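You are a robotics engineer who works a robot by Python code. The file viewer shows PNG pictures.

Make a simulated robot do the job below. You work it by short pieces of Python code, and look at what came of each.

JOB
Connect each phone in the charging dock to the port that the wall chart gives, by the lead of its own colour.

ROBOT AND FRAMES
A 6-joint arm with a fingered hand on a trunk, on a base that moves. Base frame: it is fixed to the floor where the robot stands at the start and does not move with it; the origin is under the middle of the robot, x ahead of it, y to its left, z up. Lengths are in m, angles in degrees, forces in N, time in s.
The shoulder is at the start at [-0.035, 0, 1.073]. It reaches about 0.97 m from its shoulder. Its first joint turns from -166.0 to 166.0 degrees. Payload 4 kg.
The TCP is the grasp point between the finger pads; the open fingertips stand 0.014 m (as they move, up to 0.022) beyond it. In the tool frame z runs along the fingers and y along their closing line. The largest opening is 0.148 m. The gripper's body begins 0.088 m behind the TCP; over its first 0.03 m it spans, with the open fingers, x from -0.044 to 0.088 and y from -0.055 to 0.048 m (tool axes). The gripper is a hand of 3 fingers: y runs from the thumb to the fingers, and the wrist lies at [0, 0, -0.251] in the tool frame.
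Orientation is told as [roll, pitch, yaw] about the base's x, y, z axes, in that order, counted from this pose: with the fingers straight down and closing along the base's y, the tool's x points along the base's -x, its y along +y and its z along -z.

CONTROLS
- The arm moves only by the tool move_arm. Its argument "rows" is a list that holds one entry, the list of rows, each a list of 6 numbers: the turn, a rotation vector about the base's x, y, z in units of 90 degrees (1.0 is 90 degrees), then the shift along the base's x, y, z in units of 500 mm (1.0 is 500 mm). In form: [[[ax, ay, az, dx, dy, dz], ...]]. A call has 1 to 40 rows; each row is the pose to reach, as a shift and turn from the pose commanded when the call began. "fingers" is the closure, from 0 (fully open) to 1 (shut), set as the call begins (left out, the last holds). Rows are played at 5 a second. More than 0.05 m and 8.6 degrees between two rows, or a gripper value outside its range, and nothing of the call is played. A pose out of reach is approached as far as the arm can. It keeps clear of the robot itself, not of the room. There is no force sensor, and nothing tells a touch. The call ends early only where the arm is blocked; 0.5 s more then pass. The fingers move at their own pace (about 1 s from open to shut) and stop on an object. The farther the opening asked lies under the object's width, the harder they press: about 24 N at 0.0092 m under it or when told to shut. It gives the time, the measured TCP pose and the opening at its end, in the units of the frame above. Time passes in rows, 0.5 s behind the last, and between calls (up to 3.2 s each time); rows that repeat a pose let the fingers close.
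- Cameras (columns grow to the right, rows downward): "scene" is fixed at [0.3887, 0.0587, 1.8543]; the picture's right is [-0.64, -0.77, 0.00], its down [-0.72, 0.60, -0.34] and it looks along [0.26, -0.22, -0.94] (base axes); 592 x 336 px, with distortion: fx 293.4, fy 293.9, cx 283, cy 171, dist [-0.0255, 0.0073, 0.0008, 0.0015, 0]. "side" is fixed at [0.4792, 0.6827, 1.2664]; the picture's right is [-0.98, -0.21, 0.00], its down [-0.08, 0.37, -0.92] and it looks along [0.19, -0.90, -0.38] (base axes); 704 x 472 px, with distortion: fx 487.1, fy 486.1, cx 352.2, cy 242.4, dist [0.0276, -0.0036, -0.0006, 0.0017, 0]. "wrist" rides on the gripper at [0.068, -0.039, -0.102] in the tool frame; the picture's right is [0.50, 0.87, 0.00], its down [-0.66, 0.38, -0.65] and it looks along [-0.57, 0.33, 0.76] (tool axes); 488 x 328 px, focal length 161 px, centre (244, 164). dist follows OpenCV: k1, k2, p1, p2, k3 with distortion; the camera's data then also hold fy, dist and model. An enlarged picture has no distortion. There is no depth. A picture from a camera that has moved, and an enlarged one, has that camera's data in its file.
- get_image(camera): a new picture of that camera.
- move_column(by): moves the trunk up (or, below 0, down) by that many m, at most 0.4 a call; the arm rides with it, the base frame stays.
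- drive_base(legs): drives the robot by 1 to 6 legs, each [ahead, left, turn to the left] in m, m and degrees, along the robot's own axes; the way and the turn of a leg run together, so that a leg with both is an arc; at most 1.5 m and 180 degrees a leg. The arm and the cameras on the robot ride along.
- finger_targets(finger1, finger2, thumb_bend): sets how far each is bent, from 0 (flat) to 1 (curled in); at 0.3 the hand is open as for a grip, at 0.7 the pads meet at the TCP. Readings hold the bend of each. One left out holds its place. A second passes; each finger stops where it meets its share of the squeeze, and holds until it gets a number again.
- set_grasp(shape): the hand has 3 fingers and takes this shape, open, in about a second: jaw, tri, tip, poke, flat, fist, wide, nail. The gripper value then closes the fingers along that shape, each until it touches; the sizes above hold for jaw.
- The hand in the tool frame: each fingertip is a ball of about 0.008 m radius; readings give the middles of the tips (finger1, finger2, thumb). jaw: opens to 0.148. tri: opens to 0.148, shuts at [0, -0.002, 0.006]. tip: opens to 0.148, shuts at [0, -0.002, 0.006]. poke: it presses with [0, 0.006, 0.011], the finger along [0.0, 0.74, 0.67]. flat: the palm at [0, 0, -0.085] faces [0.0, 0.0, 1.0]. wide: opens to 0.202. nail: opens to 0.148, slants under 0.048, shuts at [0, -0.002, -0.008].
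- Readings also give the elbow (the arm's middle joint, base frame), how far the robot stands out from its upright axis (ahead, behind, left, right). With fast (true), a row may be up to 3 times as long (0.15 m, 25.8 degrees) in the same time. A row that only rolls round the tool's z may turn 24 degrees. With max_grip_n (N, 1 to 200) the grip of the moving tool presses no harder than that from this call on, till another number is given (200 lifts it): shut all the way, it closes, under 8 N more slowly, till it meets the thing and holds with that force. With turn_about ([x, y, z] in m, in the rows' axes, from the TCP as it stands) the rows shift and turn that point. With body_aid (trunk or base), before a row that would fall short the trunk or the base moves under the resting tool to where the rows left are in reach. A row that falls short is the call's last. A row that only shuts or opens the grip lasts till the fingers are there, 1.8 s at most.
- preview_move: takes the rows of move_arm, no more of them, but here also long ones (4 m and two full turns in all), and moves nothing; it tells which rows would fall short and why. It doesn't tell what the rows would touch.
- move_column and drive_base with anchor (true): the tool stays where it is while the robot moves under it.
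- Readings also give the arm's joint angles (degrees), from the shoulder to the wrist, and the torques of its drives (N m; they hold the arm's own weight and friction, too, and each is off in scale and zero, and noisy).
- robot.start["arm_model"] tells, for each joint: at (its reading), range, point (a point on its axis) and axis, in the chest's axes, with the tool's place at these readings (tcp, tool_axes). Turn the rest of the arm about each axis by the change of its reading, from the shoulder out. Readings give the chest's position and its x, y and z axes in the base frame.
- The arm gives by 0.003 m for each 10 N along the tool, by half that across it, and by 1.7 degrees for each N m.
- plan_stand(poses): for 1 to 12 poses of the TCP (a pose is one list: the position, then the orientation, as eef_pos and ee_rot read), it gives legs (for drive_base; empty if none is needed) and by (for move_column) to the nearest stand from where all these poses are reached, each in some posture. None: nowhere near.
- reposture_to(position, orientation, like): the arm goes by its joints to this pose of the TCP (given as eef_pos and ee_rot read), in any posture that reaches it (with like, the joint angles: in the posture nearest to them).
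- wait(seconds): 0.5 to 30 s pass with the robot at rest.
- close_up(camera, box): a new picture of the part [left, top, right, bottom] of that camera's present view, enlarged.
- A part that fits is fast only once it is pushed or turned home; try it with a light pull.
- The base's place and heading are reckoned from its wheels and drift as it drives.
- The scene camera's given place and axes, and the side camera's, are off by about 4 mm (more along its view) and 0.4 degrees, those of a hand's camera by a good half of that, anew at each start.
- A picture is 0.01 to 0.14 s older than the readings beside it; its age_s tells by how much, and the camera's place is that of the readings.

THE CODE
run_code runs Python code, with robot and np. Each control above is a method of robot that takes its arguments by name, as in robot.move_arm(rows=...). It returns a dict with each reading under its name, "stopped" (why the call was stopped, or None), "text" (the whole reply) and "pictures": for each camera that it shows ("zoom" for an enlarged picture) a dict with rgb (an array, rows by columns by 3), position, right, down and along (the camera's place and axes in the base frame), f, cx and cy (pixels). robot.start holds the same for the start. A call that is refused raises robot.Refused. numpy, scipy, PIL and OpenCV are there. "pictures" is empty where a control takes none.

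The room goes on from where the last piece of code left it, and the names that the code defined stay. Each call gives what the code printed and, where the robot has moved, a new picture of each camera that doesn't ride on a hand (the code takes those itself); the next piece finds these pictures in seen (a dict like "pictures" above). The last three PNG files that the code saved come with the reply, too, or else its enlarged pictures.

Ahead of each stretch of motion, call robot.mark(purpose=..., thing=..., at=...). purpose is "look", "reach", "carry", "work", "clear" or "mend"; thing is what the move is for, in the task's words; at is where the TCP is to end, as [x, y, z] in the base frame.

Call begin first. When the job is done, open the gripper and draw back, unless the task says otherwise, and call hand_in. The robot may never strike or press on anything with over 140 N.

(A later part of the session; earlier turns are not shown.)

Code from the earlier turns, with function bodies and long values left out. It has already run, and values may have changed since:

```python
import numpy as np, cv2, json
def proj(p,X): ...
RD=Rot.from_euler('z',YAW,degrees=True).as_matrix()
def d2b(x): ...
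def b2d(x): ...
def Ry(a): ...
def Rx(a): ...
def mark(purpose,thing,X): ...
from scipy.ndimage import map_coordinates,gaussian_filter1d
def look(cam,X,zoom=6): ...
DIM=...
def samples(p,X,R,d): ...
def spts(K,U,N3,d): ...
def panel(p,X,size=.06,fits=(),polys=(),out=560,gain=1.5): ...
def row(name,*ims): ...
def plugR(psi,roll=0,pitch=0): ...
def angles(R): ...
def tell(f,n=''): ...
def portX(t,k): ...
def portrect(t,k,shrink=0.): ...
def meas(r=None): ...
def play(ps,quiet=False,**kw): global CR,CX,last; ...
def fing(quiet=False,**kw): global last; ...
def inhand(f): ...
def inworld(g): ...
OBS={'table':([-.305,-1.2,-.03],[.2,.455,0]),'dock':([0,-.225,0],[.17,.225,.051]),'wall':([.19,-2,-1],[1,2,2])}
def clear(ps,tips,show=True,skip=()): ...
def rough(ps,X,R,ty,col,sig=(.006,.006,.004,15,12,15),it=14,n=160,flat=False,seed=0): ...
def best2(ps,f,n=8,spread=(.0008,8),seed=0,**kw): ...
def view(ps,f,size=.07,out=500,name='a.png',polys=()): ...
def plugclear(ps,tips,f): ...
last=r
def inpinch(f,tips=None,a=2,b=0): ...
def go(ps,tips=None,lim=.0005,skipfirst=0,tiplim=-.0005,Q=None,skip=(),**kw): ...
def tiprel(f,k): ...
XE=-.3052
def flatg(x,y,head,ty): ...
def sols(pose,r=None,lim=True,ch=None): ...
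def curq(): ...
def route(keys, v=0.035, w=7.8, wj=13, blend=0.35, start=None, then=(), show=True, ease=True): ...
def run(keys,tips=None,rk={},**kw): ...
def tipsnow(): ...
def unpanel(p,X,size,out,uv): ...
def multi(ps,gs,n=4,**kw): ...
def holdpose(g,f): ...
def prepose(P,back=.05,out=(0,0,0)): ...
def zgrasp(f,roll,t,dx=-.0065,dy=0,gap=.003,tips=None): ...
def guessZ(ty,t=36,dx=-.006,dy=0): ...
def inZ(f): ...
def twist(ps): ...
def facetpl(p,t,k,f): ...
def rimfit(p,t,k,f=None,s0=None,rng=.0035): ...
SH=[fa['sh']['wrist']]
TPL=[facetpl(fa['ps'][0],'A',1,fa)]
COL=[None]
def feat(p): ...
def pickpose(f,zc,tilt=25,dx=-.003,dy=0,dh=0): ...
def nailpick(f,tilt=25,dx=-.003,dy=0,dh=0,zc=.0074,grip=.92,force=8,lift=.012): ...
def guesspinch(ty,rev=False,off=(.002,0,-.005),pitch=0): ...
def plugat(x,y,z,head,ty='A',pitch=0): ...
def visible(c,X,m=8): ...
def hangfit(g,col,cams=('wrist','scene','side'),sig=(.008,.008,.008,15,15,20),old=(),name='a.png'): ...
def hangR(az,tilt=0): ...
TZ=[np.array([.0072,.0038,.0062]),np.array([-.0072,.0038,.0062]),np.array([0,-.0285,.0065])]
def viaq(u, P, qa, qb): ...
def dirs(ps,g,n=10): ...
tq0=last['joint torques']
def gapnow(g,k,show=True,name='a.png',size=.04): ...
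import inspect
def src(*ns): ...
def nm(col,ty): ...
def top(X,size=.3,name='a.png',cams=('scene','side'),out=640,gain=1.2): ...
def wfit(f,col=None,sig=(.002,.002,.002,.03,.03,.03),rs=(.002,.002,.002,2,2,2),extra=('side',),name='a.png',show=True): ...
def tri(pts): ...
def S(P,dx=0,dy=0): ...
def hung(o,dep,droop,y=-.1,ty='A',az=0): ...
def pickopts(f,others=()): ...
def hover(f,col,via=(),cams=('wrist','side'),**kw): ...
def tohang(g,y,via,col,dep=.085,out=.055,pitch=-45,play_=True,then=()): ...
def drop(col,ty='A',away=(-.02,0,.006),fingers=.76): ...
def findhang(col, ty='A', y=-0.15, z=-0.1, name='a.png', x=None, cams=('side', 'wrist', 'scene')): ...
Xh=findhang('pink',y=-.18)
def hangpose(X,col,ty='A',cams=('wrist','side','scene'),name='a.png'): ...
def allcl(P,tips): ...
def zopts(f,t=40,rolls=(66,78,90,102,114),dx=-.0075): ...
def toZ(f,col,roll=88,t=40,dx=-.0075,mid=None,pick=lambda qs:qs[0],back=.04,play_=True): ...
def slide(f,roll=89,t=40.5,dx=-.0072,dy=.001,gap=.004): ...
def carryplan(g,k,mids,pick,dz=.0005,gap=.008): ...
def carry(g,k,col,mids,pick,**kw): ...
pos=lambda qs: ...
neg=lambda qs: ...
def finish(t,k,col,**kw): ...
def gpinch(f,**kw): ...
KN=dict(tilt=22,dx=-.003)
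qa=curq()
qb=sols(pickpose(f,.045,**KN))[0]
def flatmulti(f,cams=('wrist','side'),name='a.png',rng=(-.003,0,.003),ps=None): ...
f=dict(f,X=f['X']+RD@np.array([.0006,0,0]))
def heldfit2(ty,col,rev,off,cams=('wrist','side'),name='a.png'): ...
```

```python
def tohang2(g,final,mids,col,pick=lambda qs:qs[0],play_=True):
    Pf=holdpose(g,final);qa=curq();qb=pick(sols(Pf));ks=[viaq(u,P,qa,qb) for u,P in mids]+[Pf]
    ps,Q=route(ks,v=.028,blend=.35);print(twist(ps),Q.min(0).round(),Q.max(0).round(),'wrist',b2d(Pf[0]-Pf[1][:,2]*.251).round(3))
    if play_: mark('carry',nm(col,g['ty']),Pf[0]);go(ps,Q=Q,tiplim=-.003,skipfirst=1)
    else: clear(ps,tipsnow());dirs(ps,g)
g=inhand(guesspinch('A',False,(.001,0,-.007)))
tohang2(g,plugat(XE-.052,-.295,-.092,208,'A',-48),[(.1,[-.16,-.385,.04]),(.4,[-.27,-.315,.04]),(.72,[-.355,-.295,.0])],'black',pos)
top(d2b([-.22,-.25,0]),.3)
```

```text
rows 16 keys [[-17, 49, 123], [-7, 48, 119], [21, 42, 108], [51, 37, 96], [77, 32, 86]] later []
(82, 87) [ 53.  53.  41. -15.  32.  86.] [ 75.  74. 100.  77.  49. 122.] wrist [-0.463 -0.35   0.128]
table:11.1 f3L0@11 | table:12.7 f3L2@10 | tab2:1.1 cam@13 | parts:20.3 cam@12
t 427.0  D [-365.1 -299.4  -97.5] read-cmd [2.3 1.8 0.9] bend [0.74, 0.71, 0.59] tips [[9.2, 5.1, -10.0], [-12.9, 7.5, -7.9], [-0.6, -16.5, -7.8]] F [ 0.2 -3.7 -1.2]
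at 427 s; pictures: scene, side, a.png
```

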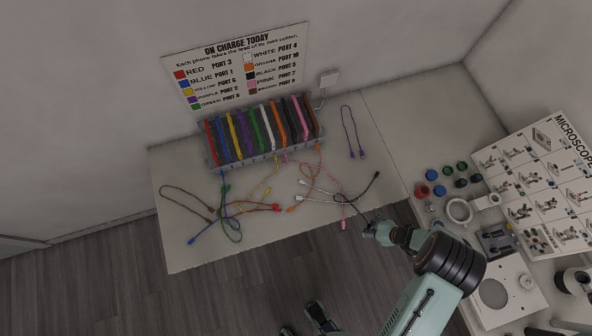

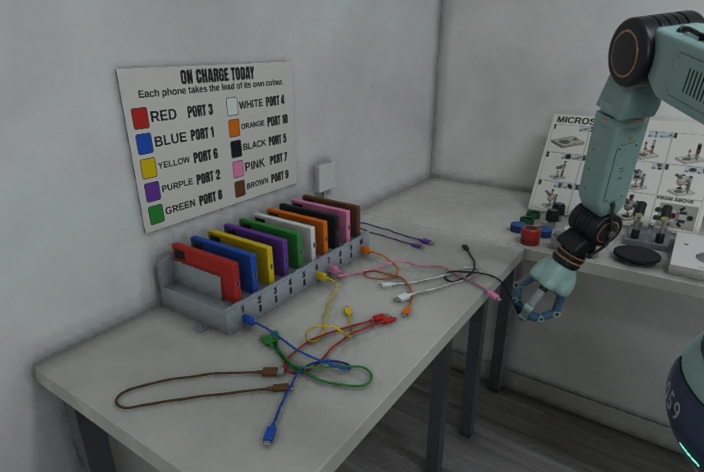

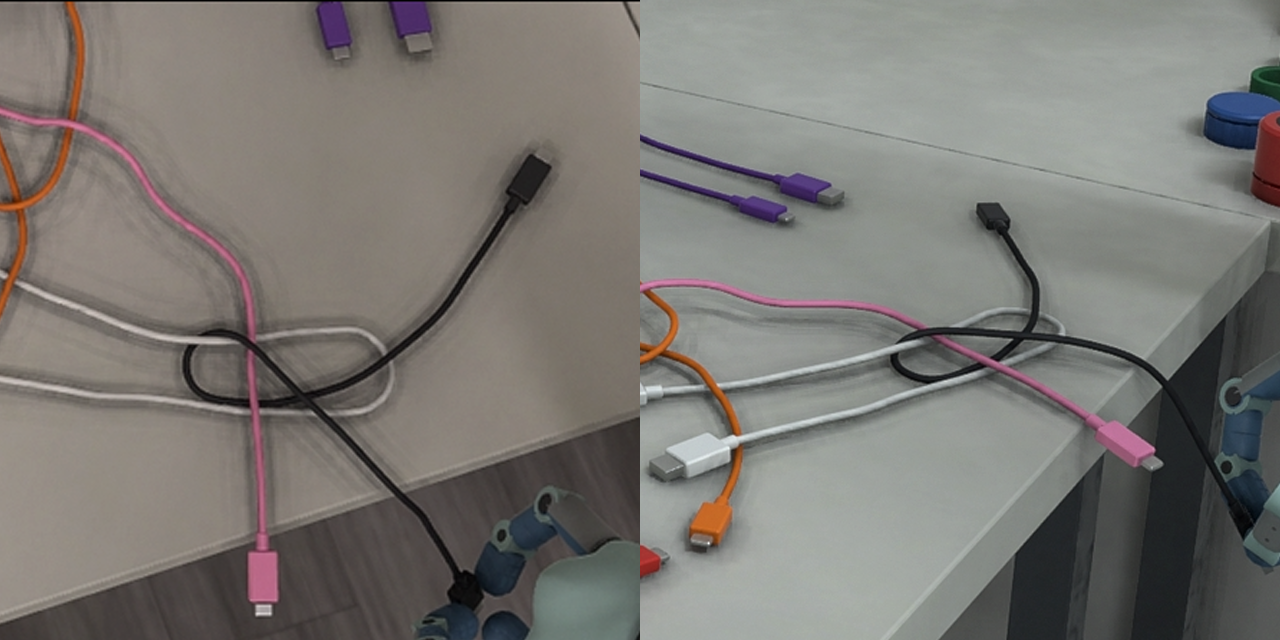

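```python
drop('black',away=(-.022,-.002,.012))
X=d2b([-.34,-.28,-.1]);row('a.png',*[panel(look(c,X,3 if c=='wrist' else 6),X,.12,out=500,gain=2.2) for c in ('side','wrist','scene')])
```

```text
at 430 s; pictures: scene, side, a.png
```

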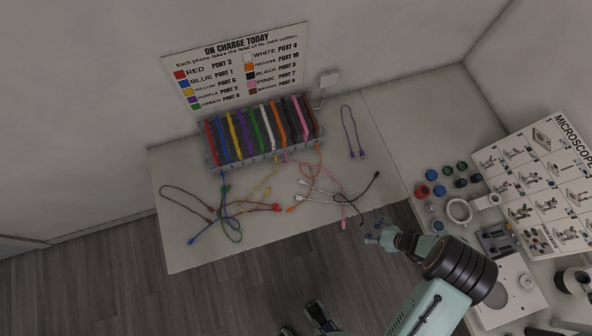

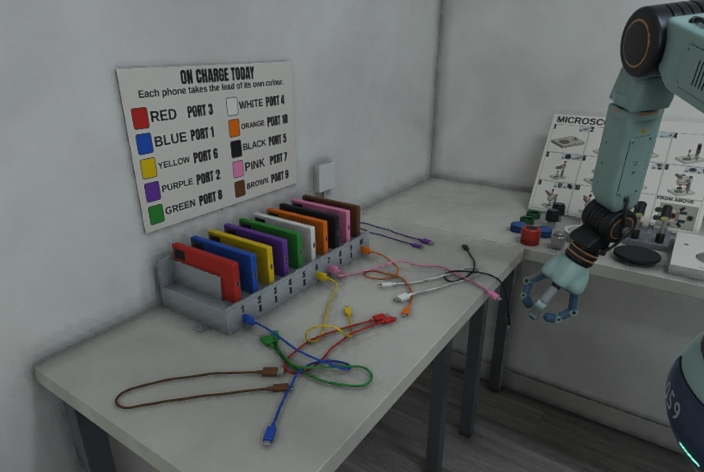

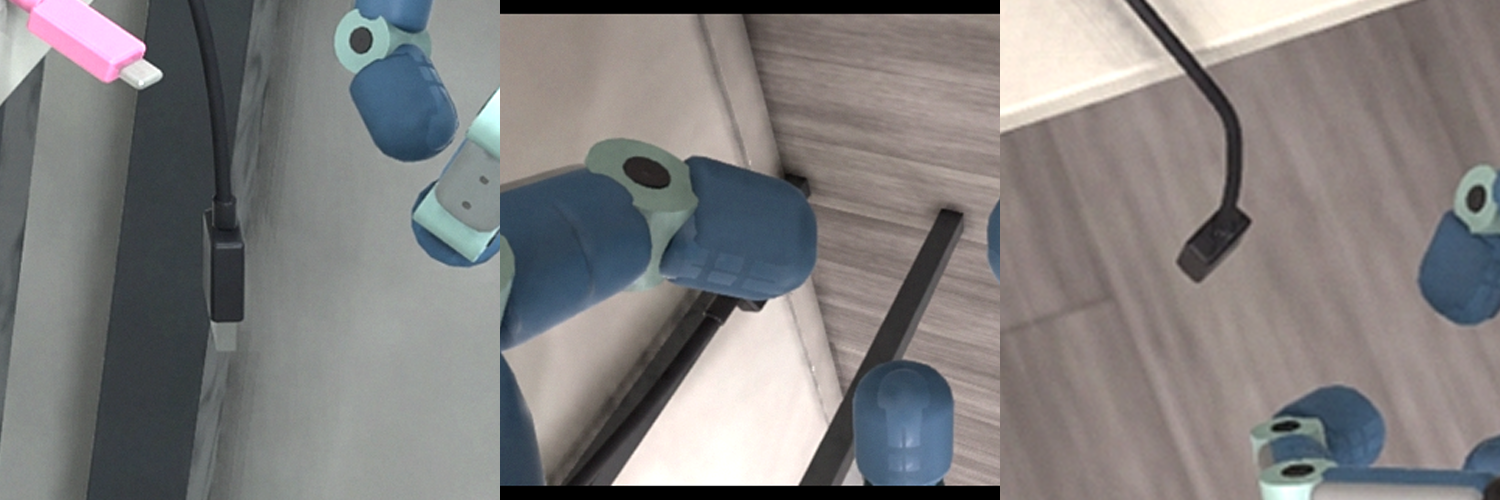

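```python
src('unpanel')
pS,pC=look('side',X,6),look('scene',X,6)
Xh=tri([(pS,unpanel(pS,X,.12,500,225,272) ),(pC,unpanel(pC,X,.12,500,214,244))]) if list(inspect.signature(unpanel).parameters)[2:4]==['size','out'] else None
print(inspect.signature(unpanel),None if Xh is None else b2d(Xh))
```

```text
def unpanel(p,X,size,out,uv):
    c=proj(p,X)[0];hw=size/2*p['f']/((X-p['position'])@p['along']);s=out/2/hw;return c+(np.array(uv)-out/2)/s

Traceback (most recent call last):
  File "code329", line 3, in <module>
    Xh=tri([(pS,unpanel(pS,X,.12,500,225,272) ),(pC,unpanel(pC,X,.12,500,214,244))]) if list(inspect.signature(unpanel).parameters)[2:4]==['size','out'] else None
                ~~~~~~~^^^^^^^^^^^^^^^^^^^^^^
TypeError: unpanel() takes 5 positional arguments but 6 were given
at 430 s; pictures: 1115_zoom.png, 1116_zoom.png
```

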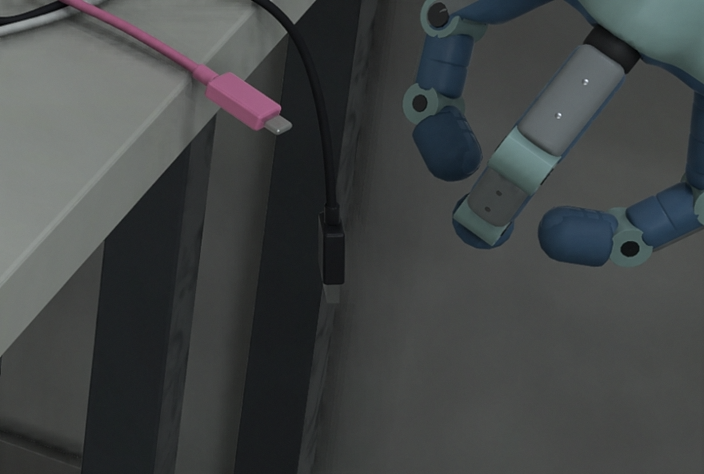

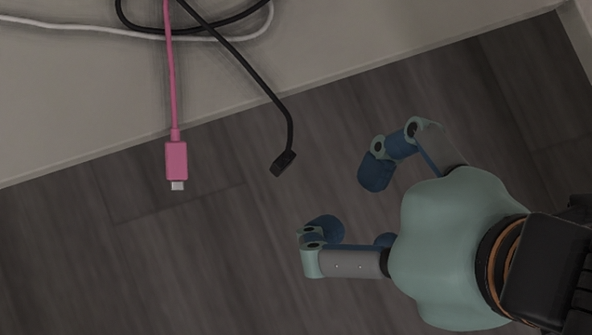

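```python
Xh=tri([(pS,(332,250)),(pC,(283,163))]);print(b2d(Xh))
def hangedges(X,ps,ty='A',azs=(100,115,130),name='a.png',n=6):
    gs=[dict(X=X,R=hangR(a),ty=ty,d=DIM[ty]) for a in azs]
    f=multi(ps,gs,n=n,spread=(.0008,7),off=.0008);tell(f);print((f['O'][1:]@RD*1e3).round(1).tolist(),'axes',(RD.T@f['R']).T[:2].round(2).tolist())
    row(name,*[panel(p,f['X'],.06,[f],out=450,gain=3) for p in ps]);return f
f=hangedges(Xh,[pS,pC]);zopts(f,rolls=(78,90,102,110))
```

```text
[-0.3362 -0.2735 -0.1031]
 pos mm [-336.7 -273.6 -102.3] head,pitch,roll [-124.   -81.1 -142.1] sd [1.27 0.89 0.14 1.31 1.   1.4 ] inl 0.50/96
[[0.6, 0.2, -0.0]] axes [[-0.09, -0.13, -0.99], [-0.31, 0.94, -0.1]]
0 102 (6.4, 'f2L0', 'table') [[39, 72, 114, -137, 59, 92], [39, 72, 114, 43, -59, -88]] wrist [-0.41 -0.07  0.05]
0 110 (12.2, 'f2L0', 'table') [[42, 72, 117, -148, 62, 92], [42, 72, 117, 32, -62, -88]] wrist [-0.43 -0.09  0.06]
at 430 s; pictures: a.png
```

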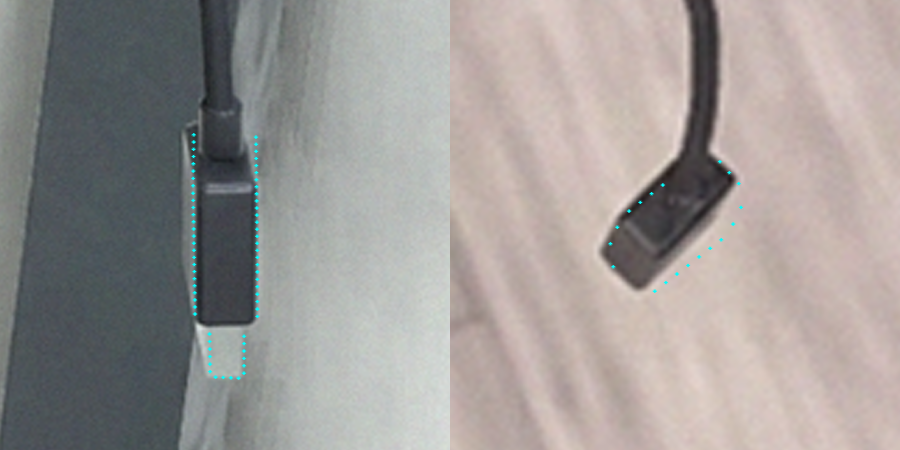

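```python
gs=[dict(X=Xh+RD@np.array([a,0,0]),R=RD@Rx(b)@Ry(c)@RD.T@hangR(117),ty='A',d=DIM['A']) for a in (0,.001) for b in (0,5) for c in (0,5)]
f=multi([pS,pC],gs,n=3,spread=(.0005,2),off=.0008,sig=(.001,.001,.001,.05,.05,.05));tell(f);print((RD.T@f['R']).T[:2].round(2).tolist());row('a.png',*[panel(p,f['X'],.06,[f],out=450,gain=3) for p in (pS,pC)])
zopts(f,rolls=(90,96,102));print(curq().round())
toZ(f,'black',roll=98,t=40.5,pick=pos,mid=[(.3,[-.40,-.28,-.07]),(.75,[-.385,-.245,-.06])],play_=False)
```

```text
pos mm [-335.9 -273.2 -102.7] head,pitch,roll [-176.3  -83.8  157.9] sd [0.83 0.88 0.19 1.22 0.74 2.71] inl 0.43/102
[[-0.11, -0.01, -0.99], [-0.43, 0.9, 0.04]]
0 90 (-0.7, 'f2L0', 'table') [[40, 68, 113, -134, 49, 91], [40, 68, 113, 46, -49, -89]] wrist [-0.39 -0.09  0.08]
0 96 (3.8, 'f2L0', 'table') [[42, 68, 116, -144, 51, 93], [42, 68, 116, 36, -51, -87]] wrist [-0.41 -0.1   0.08]
0 102 (8.0, 'f2L0', 'table') [[45, 68, 118, -153, 54, 94], [45, 68, 118, 27, -54, -86]] wrist [-0.43 -0.11  0.08]
[ 77.  64. 102.  77.  33.  84.]
rows 35 keys [[77, 33, 84], [64, 7, 33], [45, -32, -42], [35, -53, -84]] later []
[ 40.  55. 102.  35. -53. -84.] [ 77.  64. 124.  76.  32.  82.] plug (np.float64(0.0127), 'f3L1', 6) (np.float64(0.0342), 'f3L1', 2)
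table:11.3 f2L1@34 | table:15.3 f2L2@34 | tab2:0.3 cam@0 | parts:20.5 cam@0
at 430 s; pictures: a.png
```

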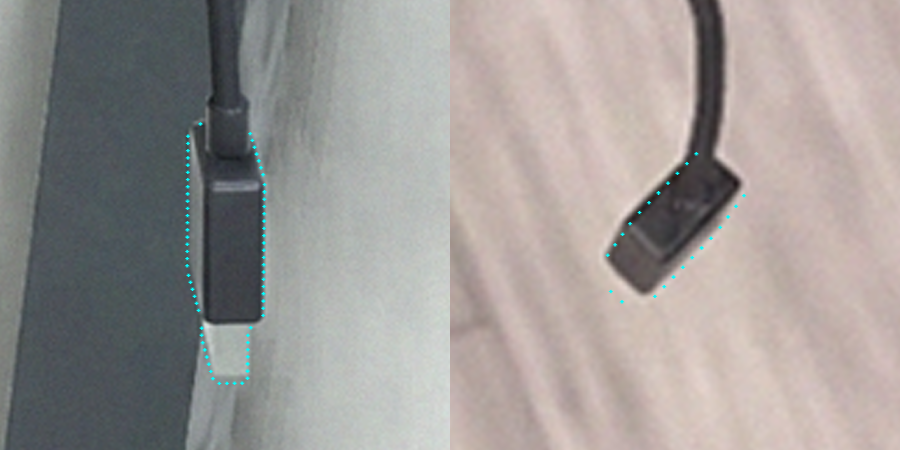

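```python
OBS['tab2']=([-1.5,-1.2,-.028],[-.28,-.44,0]);OBS['parts']=([-1.5,-1.2,0],[-.27,-.455,.07])
fpk=hangfit(plugat(-.33,-.178,-.003,165,'C',-15),'pink',cams=('side','scene'),name='b.png');COL[0]='black'
def toZ(f,col,roll=88,t=40.5,dx=-.0072,mid=None,pick=lambda qs:qs[0],back=.04,play_=True,others=(),colour=True):
    G=zgrasp(f,roll,t,dx=dx,gap=.005,tips=TZ);Pp=prepose(G,back);qa=curq();qb=pick(sols(Pp))
    a,b=b2d(meas()[0]),b2d(Pp[0]);mids=mid if mid is not None else [(.5,(a+b)/2+np.array([-.02,0,0]))]
    ks=[viaq(u,P,qa,qb) for u,P in mids]+[Pp];ps,Q=route(ks,v=.035,blend=.4);print(Q.min(0).round(),Q.max(0).round(),'plug',plugclear(ps,TZ,f),plugclear(ps[:3],tipsnow(),f),[(plugclear(ps,TZ,o),plugclear([G],TZ,o)) for o in others])
    if not play_: clear(ps,TZ);return
    assert plugclear(ps,TZ,f)[0]>.003
    mark('reach',nm(col,f['ty']),G[0]);fing(finger1=.70,finger2=.70,thumb_bend=.59,quiet=True);go(ps,tips=TZ,Q=Q)
    return wfit(f,col,rs=(.003,.003,.003,3,3,3),sig=(.002,.002,.002,.05,.05,.05),colour=colour)
def wfit(f,col=None,sig=(.002,.002,.002,.03,.03,.03),rs=(.002,.002,.002,2,2,2),extra=('side',),name='a.png',show=True,colour=None):
    col=col or COL[0];pw=look('wrist',f['X'],4.3)
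    if colour is None: colour=col not in ('black','white','brown')
    gs=[f]+([rough([pw],f['X'],f['R'],f['ty'],col,rs)] if colour else [dict(f,X=f['X']+pw['right']*a+pw['down']*b) for a in (-.002,0,.002) for b in (-.002,0,.002) if a or b])
    h=multi([pw],gs,n=6 if colour else 2,spread=(.001,2),sig=sig);tell(h);print('  moved',((h['X']-f['X'])@f['R']*1e3).round(1));inZ(h)
    if show: row(name,*[panel(p,h['X'],.07,[h],out=480,gain=2.2 if col in ('black','brown','purple') else 1.5) for p in [pw]+[look(c_,h['X'],6) for c_ in extra if visible(c_,h['X'])]])
    h['ps']=[pw];return h
toZ(f,'black',roll=100,pick=pos,mid=[(.3,[-.40,-.28,-.07]),(.75,[-.395,-.25,-.065])],play_=False,others=[fpk])
```

```text
views ['side', 'scene']
fit pos mm [-323.8 -181.7   -3. ] head,pitch,roll [163.3 -11.6   2.6] sd [0.49 0.91 0.73 1.16 0.64 0.65] inl 0.81/134
   offsets [[0.6, 0.0, 0.1]] rough [-323.5 -181.6   -2.8] [163. -11.  -3.]
rows 36 keys [[77, 33, 84], [63, 7, 33], [43, -32, -42], [32, -54, -84]] later []
[ 41.  55. 102.  32. -54. -84.] [ 77.  64. 124.  76.  32.  82.] plug (np.float64(0.0126), 'f3L1', 7) (np.float64(0.0347), 'f3L1', 2) [((np.float64(-0.001), 'cam', 19), (np.float64(-0.0133), 'wrist', 0))]
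table:12.9 f2L1@35 | table:16.4 f2L2@35 | tab2:15.2 cam@0
at 430 s; pictures: b.png
```

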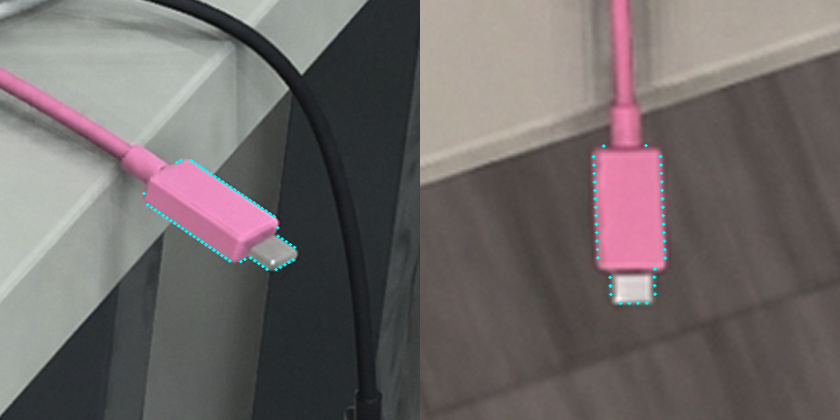

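```python
f=toZ(f,'black',roll=106,pick=pos,mid=[(.3,[-.41,-.28,-.07]),(.75,[-.405,-.255,-.07])],others=[fpk],colour=False)
```

```text
rows 36 keys [[77, 33, 84], [60, 6, 33], [36, -35, -42], [22, -57, -84]] later []
[ 45.  55. 102.  22. -57. -84.] [ 77.  64. 126.  76.  32.  82.] plug (np.float64(0.0166), 'nail2', 35) (np.float64(0.0352), 'f3L1', 2) [((np.float64(-0.0004), 'cam', 19), (np.float64(-0.0037), 'wrist', 0))]
table:17.1 f2L1@35 | table:19.0 f2L2@35 | tab2:15.2 cam@0
t 438.7  D [-345.2 -237.7  -64.5] read-cmd [ 1.5  2.4 -0.6] bend [0.7, 0.7, 0.59] tips [[6.5, 4.2, 5.9], [-8.7, 4.2, 6.5], [-0.2, -28.9, 5.8]] F [ 6.4 -7.8 -8.7]
 pos mm [-336.1 -276.  -102. ] head,pitch,roll [-144.3  -82.4 -170.5] sd [0.5  1.13 0.52 0.76 0.61 1.38] inl 0.62/108
  moved [-0.7 -2.4 -1.5]
balls f1,f2,th in plug [[-30.5, 38.9, 8.1], [-41.1, 28.3, 10.6], [-34.1, 25.7, -22.8]] wrist dir [-0.69  0.69 -0.22]
at 439 s; pictures: scene, side, a.png
```

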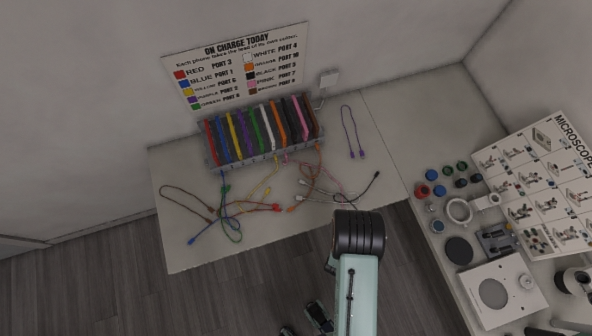

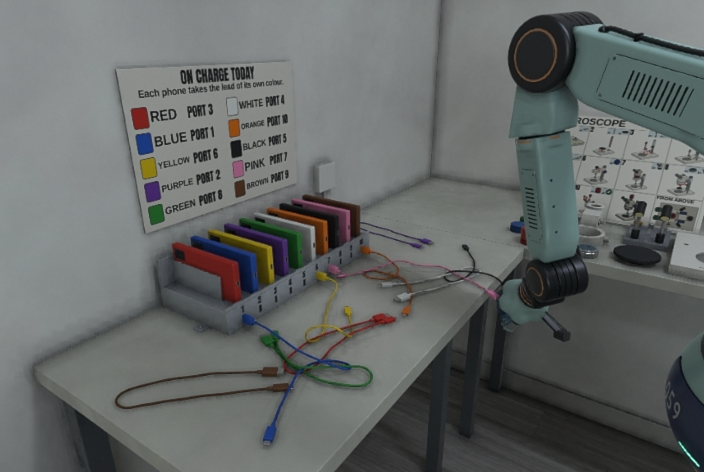

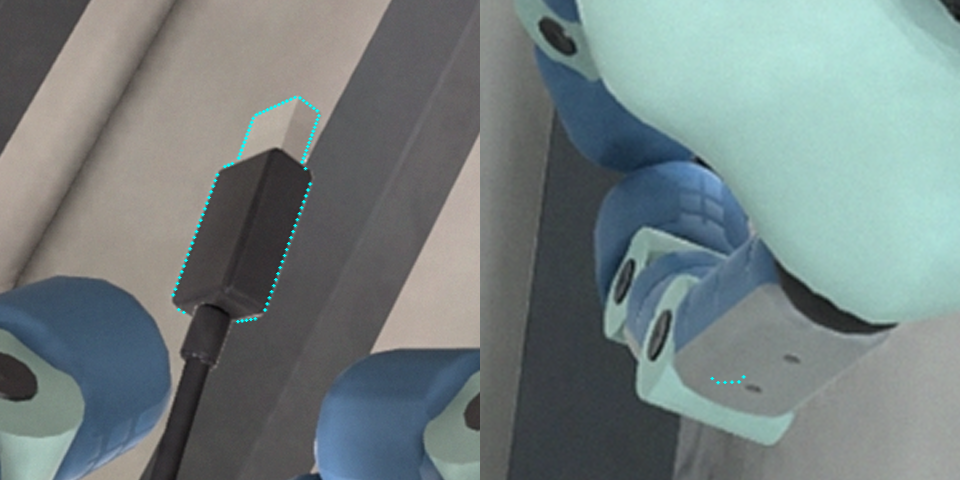

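```python
f=slide(f,roll=105,gap=.0042,dy=.0008)
```

```text
(np.float64(0.0029), 'f1L2', 4)
table:11.3 f2L0@5 | table:18.1 f2L2@0
 pos mm [-336.1 -274.6 -102.4] head,pitch,roll [-136.9  -82.6 -161.1] sd [0.21 0.82 0.45 0.79 0.6  0.93] inl 0.40/110
  moved [0.3 1.3 0.7]
balls f1,f2,th in plug [[-2.8, 8.5, 13.9], [-13.8, -1.5, 17.0], [-8.1, -5.1, -16.5]] wrist dir [-0.66  0.72 -0.21]
at 440 s; pictures: scene, side, a.png
```

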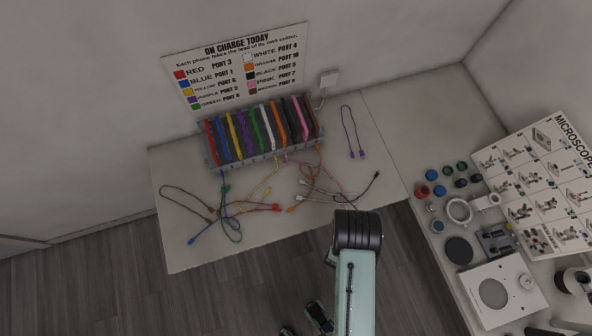

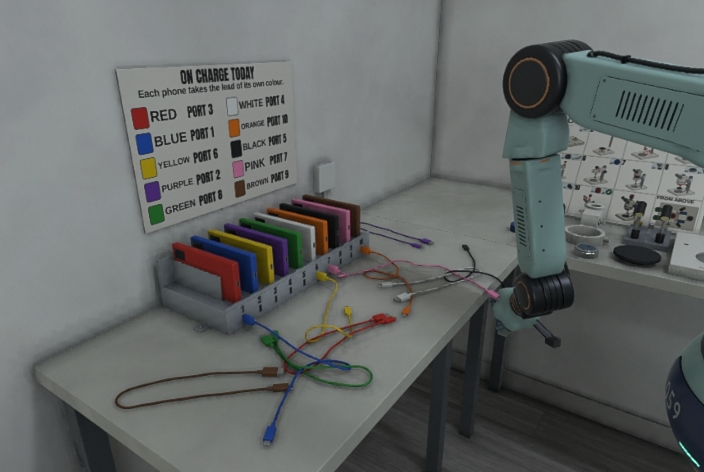

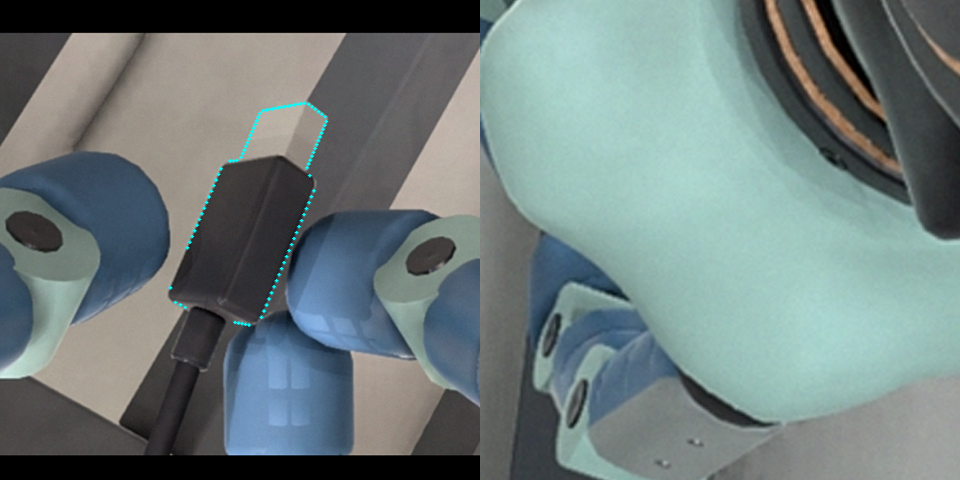

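```python
def zclose(ty,col,t=41,dx=-.0068,name='a.png'):
    COL[0]=col;fing(thumb_bend=.70)
    g=guessZ(ty,t,dx);p=look('wrist',g['X'],4.6);gs=[g]+[dict(g,X=g['X']+g['R']@np.array([a,b,0])) for a in (-.0015,.0015) for b in (-.001,.001)]
    if col not in ('black','white','brown'): gs.append(rough([p],g['X'],g['R'],ty,col,(.002,.002,.002,6,6,8)))
    h=multi([p],gs,n=3,spread=(.0006,4),sig=(.0015,.0015,.0007,.15,.15,.15));print('inl %.2f/%d'%(h['inl'],h['n']));inZ(h);row(name,panel(p,h['X'],.06,[h],out=560,gain=2));return h
def nudge(f,d): X0,R0c=meas();play([(X0+f['R']@np.array(d),R0c)],quiet=True)
nudge(f,[.0016,.0005,0]);h=zclose('A','black')
```

```text
t 442.2  D [-329.5 -262.4  -94. ] read-cmd [ 1.3  1.4 -0.2] bend [0.68, 0.68, 0.7] tips [[7.0, 9.2, 7.2], [-7.4, 8.9, 6.8], [-0.5, -9.4, 6.5]] F [ 6.5 -8.7 -8.9]
inl 0.42/74
balls f1,f2,th in plug [[-1.7, 3.3, 8.5], [-12.4, -6.2, 7.4], [-6.8, -0.6, -10.5]] wrist dir [-0.68  0.73 -0.  ]
at 442 s; pictures: scene, side, a.png
```

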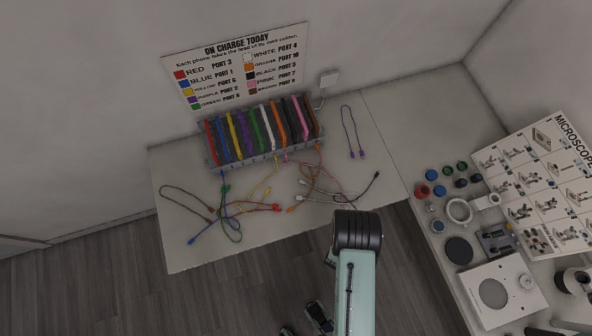

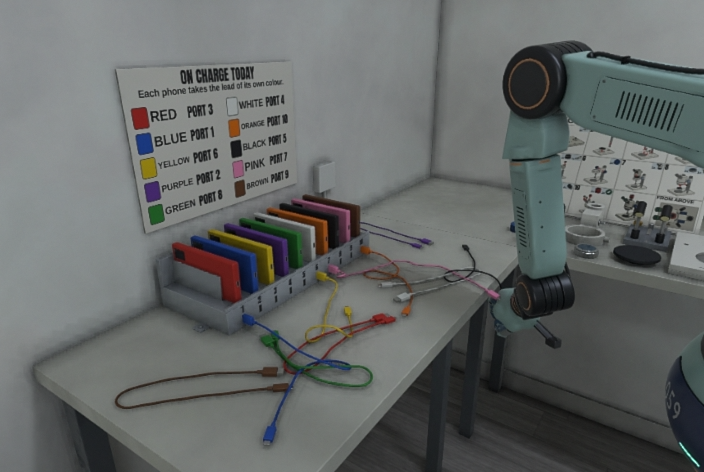

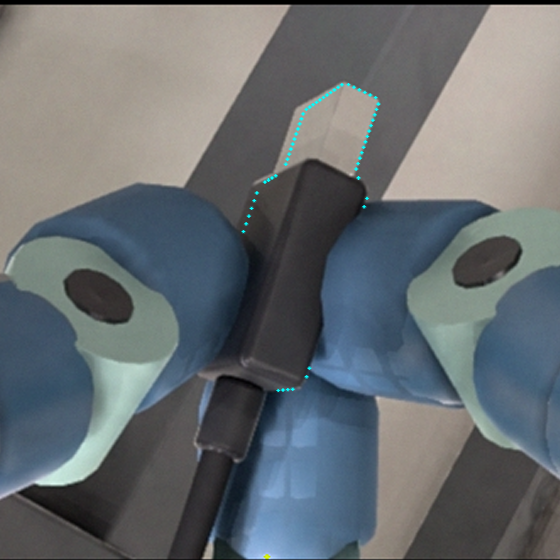

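```python
g=inhand(h);k=5;mids=[(.1,[-.365,-.265,-.04]),(.3,[-.345,-.23,.055]),(.7,[-.23,-.09,.10]),(.97,[-.10,.005,.075])]
ps,Q,Pin=carryplan(g,k,mids,neg);dirs(ps,g,6);print(plugclear(ps[2:],tipsnow(),fpk))
fa=carry(g,k,'black',mids,neg)
```

```text
rows 25 keys [[26, -58, -88], [22, -54, -69], [15, -46, -31], [2, -30, 45], [-8, -20, 97], [-8, -20, 102], [-9, -18, 102]] later []
twist (155, 159) [ 24.  33.  95.  -9. -58. -86.] [ 49.  69. 138.  25. -18. 102.]
[[[-1, -1, -10], [-7, 7, 0]], [[2, 1, -10], [-4, 9, 1]], [[5, 3, -8], [-2, 10, 3]], [[8, 4, -5], [-1, 8, 6]], [[9, 3, -2], [0, 5, 8]], [[10, 1, 0], [0, 1, 10]], [[10, 0, 0], [0, 0, 10]]]
(np.float64(0.0202), 'f1L0', 2)
rows 25 keys [[26, -58, -88], [22, -54, -69], [15, -46, -31], [2, -30, 45], [-8, -20, 97], [-8, -20, 102], [-9, -18, 102]] later []
twist (155, 159) [ 24.  33.  95.  -9. -58. -86.] [ 49.  69. 138.  25. -18. 102.]
table:0.4 f2L1@24 | table:0.9 f2L2@24 | dock:17.2 f1L1@24 | dock:17.7 f1L2@24 | ph5:24.2 f1L1@24 | ph5:24.7 f1L2@24 | plA6:19.6 f1L1@24 | plA6:19.2 f1L2@24 | coA6:18.3 f2L1@24 | coA6:18.8 f2L2@24
t 447.7  D [-39.8  22.1  22.6] read-cmd [1.1 1.3 1.3] bend [0.69, 0.69, 0.7] tips [[7.7, 7.7, 6.3], [-7.6, 7.5, 6.0], [-0.1, -9.9, 6.9]] F [ 1.9 -1.2 -2.3]
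 pos mm [-27.5  22.3  19.4] head,pitch,roll [-0.4  0.8 94.5] sd [0.21 0.67 0.27 0.85 0.49 1.2 ] inl 0.39/104
tip-port [-7.03  1.14  1.68] shift [1.4 0.7 0.4] rim 0.24/72
balls f1,f2,th in plug [[-1.2, 4.6, 7.4], [-12.7, -5.5, 7.2], [-5.9, -1.8, -10.2]] wrist dir [-0.67  0.74 -0.05]
at 448 s; pictures: scene, side, a.png
```

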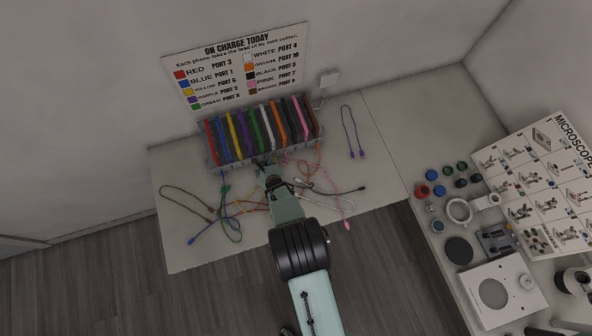

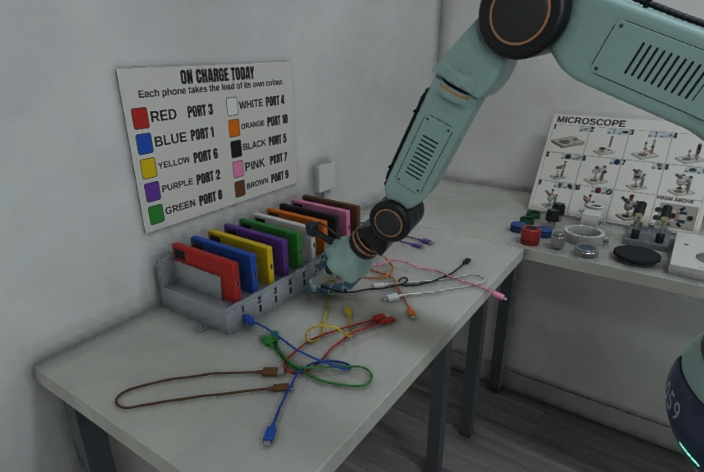

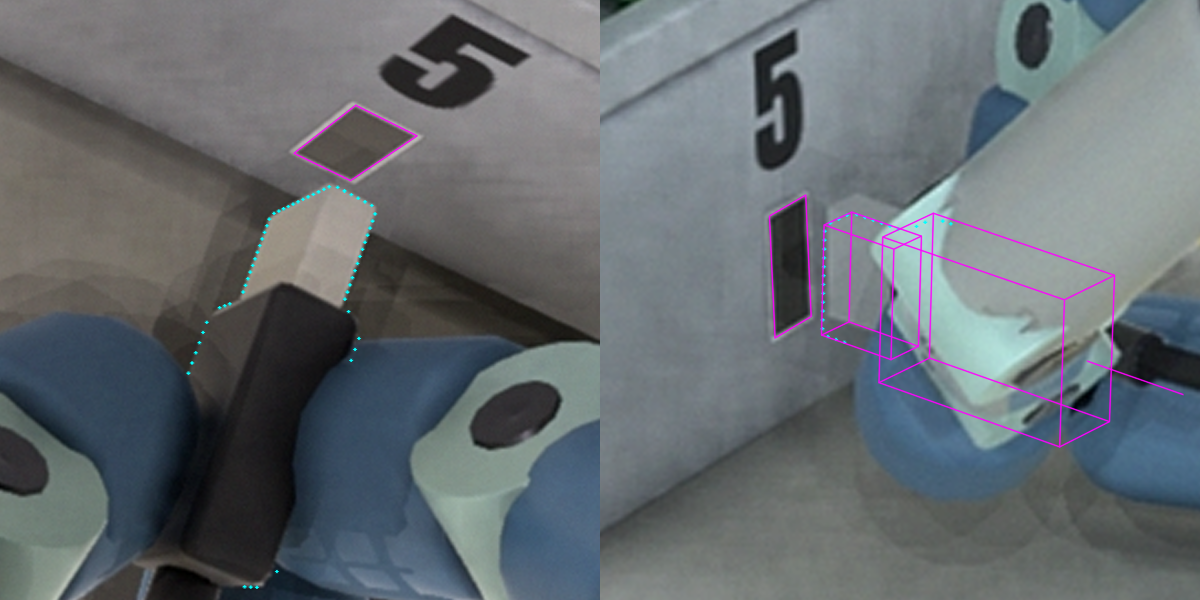

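```python
def edgescore(p,f):
    K,U,N3,N2=samples(p,f['X'],f['R'],f['d'])
    if len(K)<6: return 0
    q=proj(p,f['X']+spts(K,U,N3,f['d'])@f['R'].T);lab=feat(p);Tn=N2[:,::-1]*[1,-1]
    v=[sum(np.stack([map_coordinates(lab[...,c],[(q+N2*s+Tn*k_)[:,1],(q+N2*s+Tn*k_)[:,0]],order=1,mode='nearest') for c in range(3)],-1) for k_ in (-1.5,0,1.5))/3 for s in (-.9,.9)]
    return np.clip(np.linalg.norm(v[0]-v[1],axis=1),0,4).mean()
def aim(g,k,cams=('wrist','side'),n=4,show=True,size=(.05,.06),s0=None,col=None,name='a.png',sig=(.002,.002,.002,.1,.1,.1)):
    t=g['ty'];Xv=(g['X']+portX(t,k))/2;p=look('wrist',Xv,4.6);c0=COL[0]
    if c0 in ('black','white','brown'): COL[0]=None
    try:
        g1=multi([p],[g]+[dict(g,X=g['X']+p['right']*a+p['down']*b) for a,b in ((.001,0),(-.001,0),(0,.001),(0,-.001))],n=2,spread=(.0004,3),sig=(.0012,.0012,.0012,.1,.1,.1));s0=np.zeros(3) if s0 is None else s0
        s,sc_,nn=rimfit(p,t,k,dict(g1,X=g1['X']+s0),s0)
        if s is None or sc_<.04: print('  rim not found',sc_,nn);s=s0
        ps=[dict(p,position=p['position']+s)]+[look(c,Xv,6) for c in cams[1:]];f=dict(g1,X=g1['X']+s)
        u=f['X']+f['R'][:,0]*.016-ps[0]['position'];u/=np.linalg.norm(u);ds=np.arange(-.004,.0041,.00025)
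        sc=np.array([max(sum(edgescore(q,dict(f,X=f['X']+u*d_+q['right']*a)) for q in ps[1:]) for a in (-.0003,0,.0003)) for d_ in ds]);d_=ds[(sc*np.exp(-.5*(ds/.005)**2)).argmax()]
        print('  wrist-only inl %.2f, along ray %.1f score %.1f (median %.1f)'%(g1['inl'],d_*1e3,sc.max(),np.median(sc)))
        f=best2(ps,dict(f,X=f['X']+u*d_),n=n,spread=(.0002,1),off=.00025,sig=(.001,.001,.001,.05,.05,.05),rngs=(.0007,.0005,.0004));tell(f)
    finally: COL[0]=c0
    print('tip-port',(tiprel(f,k)*1e3).round(2),'shift',(s@RD*1e3).round(1),'rim %.2f/%d'%(sc_,nn))
    if show: row(name,*[panel(q,Xv,s_,[f],[portrect(t,k)],out=600,gain=1.9) for i,(q,s_) in enumerate(zip(ps,list(size)+[.06]))])
    f['sh']={'wrist':s};f['ps']=ps;f['g']=inhand(dict(f,X=f['X']-s));return f
fa=aim(inworld(fa['g']),k,s0=fa['sh']['wrist']);inZ(inworld(fa['g']));TPL[0]=facetpl(fa['ps'][0],'A',k,fa)
```

```text
wrist-only inl 0.84, along ray -2.2 score 3.6 (median 2.2)
 pos mm [-28.6  23.1  22.1] head,pitch,roll [-1.4  0.7 93.3] sd [0.15 0.4  0.15 0.41 0.31 0.79] inl 0.66/112
tip-port [-8.06  1.61  4.33] shift [1.4 0.5 0.5] rim 0.24/67
balls f1,f2,th in plug [[-0.1, 1.9, 8.7], [-11.6, -8.2, 8.4], [-5.0, -4.1, -8.9]] wrist dir [-0.67  0.74 -0.03]
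at 448 s; pictures: a.png
```

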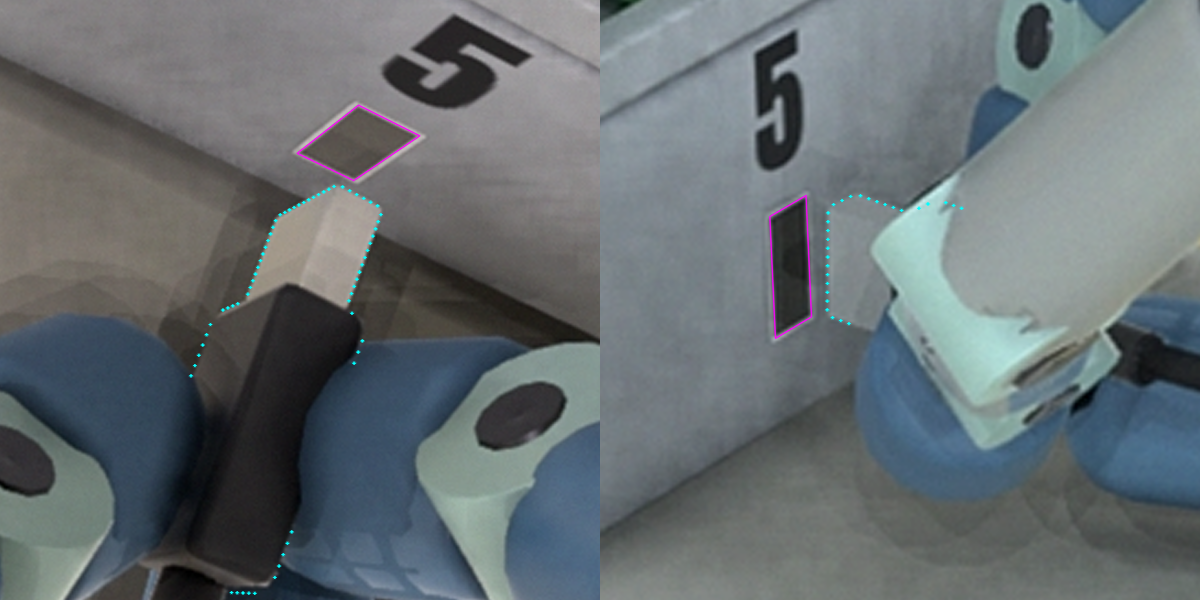

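```python
def lineup(fa,k,gap=.0025,pitch=0,dy=0,dz=0,**kw):
    t=fa['ty'];d=DIM[t];Rp_=plugR(0,90,pitch);P=portX(t,k)+RD@np.array([-gap,dy,dz])-Rp_[:,0]*(d[0]/2+d[3])
    X0,R0c=meas();s=fa['sh']['wrist'];dR=Rp_@fa['R'].T;tgt=(P+dR@(X0+s-fa['X'])-s,dR@R0c)
    run([tgt],rk=dict(v=.01,w=3.5,show=False),tiplim=-.002,lim=-.002,quiet=True)
    return aim(inworld(fa['g']),k,s0=s,**kw)
fa=lineup(fa,k,pitch=-2.5);inZ(inworld(fa['g']))
```

```text
table:0.7 f2L1@2 | table:1.2 f2L2@2 | dock:10.6 f1L1@2 | dock:11.1 f1L2@2 | ph5:18.4 f1L1@2 | ph5:18.9 f1L2@2 | plA6:17.6 f1L1@2 | plA6:17.5 f1L2@2 | coA6:14.7 f2L1@2 | coA6:15.3 f2L2@2
  wrist-only inl 0.82, along ray -0.5 score 3.0 (median 2.4)
 pos mm [-21.9  21.4  19.2] head,pitch,roll [ 0.3 -3.8 90.2] sd [0.17 0.37 0.14 0.41 0.25 0.63] inl 0.70/113
tip-port [-1.41  0.47 -0.19] shift [2.5 1.  0.7] rim 0.21/47
balls f1,f2,th in plug [[-0.2, 1.8, 8.4], [-11.4, -8.5, 8.2], [-4.9, -4.3, -9.2]] wrist dir [-0.69  0.72 -0.03]
at 452 s; pictures: scene, side, a.png
```

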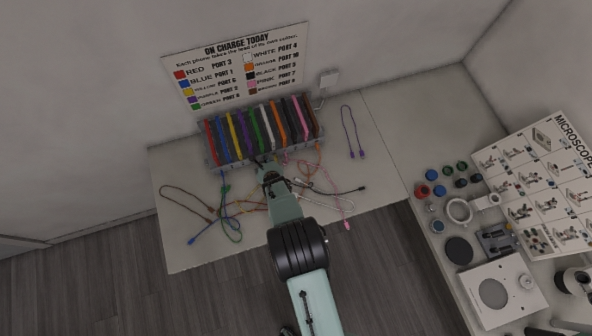

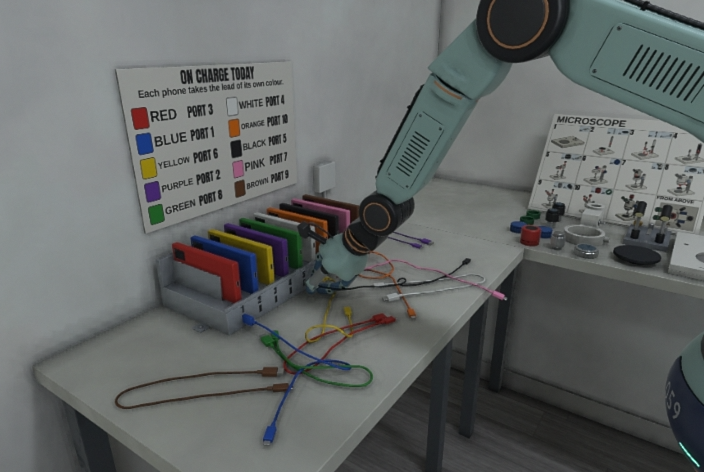

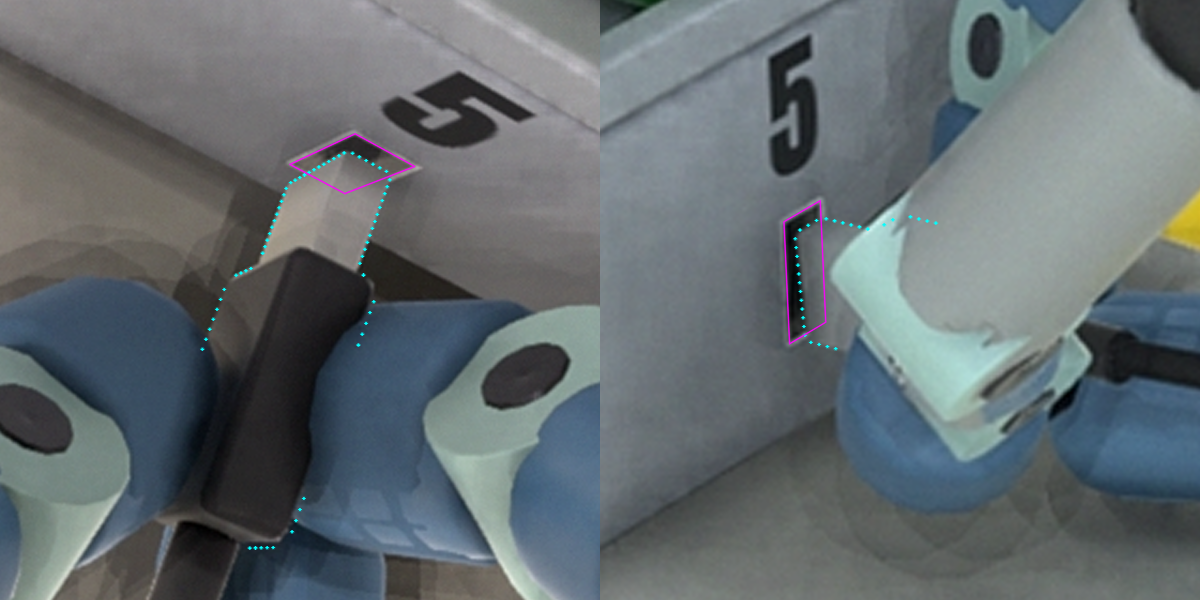

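```python
def pushin(fa,k,col,extra=.0075,step=.003,side=.001,**kw):
    global tq0
    e=tiprel(fa,k);L=-e[0]+fa['d'][3]+extra;X0,R0c=meas();tq0=last['joint torques'];SH[0]=fa['sh']['wrist'];mark('work',nm(col,fa['ty']),X0+RD[:,0]*(L-extra))
    xs=np.r_[np.arange(.0008,L-.001,step),L];play([(X0+RD@np.array([x,-e[1]-side*np.clip((x+e[0]-.003)/.005,0,1),-e[2]]),R0c) for x in xs])
    SH[0]=SH[0]+RD@np.array([-extra*.7,0,0]);h=gapnow(fa['g'],k,**kw);inZ(inworld(h['g']));return h
h=pushin(fa,k,'black')
```

```text
t 453.9  D [-16.2  18.3  20.2] read-cmd [-4.4  1.  -1. ] bend [0.7, 0.68, 0.7] tips [[5.8, 7.7, 4.9], [-8.2, 8.0, 5.7], [-0.1, -9.9, 6.9]] F [-10.1   1.6  -3.3]
tip-port [ 8.9  0.7 -1.3] rough 10.4 [ 0.5 -3.7 88.9] shift [-3.8  2.4 -0. ] inl 0.62/32 ncc 0.96/2791
balls f1,f2,th in plug [[-1.2, 2.0, 8.7], [-10.8, -8.2, 8.7], [-3.6, -3.5, -9.0]] wrist dir [-0.69  0.72 -0.02]
at 454 s; pictures: scene, side, a.png
```

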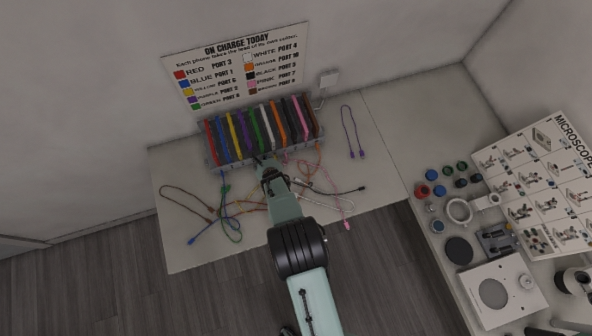

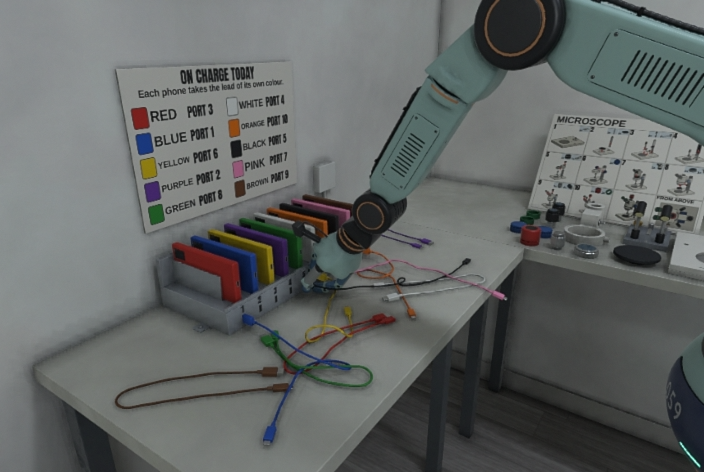

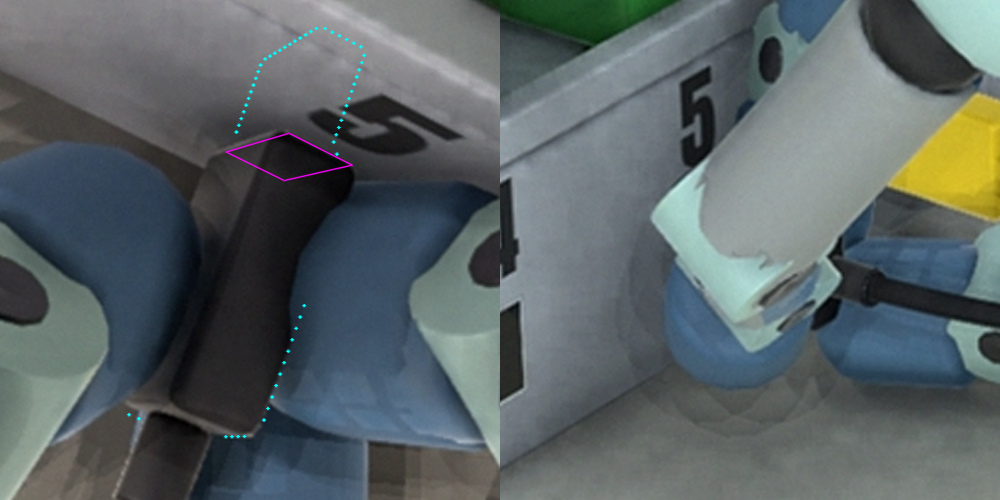

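```python
X=d2b([-.07,0,.02]);row('a.png',panel(look('side',X,5),X,.18,out=700,gain=1.6),panel(look('wrist',meas()[0],1.3),meas()[0],.25,out=700,gain=1.7))
```

```text
at 454 s; pictures: a.png
```

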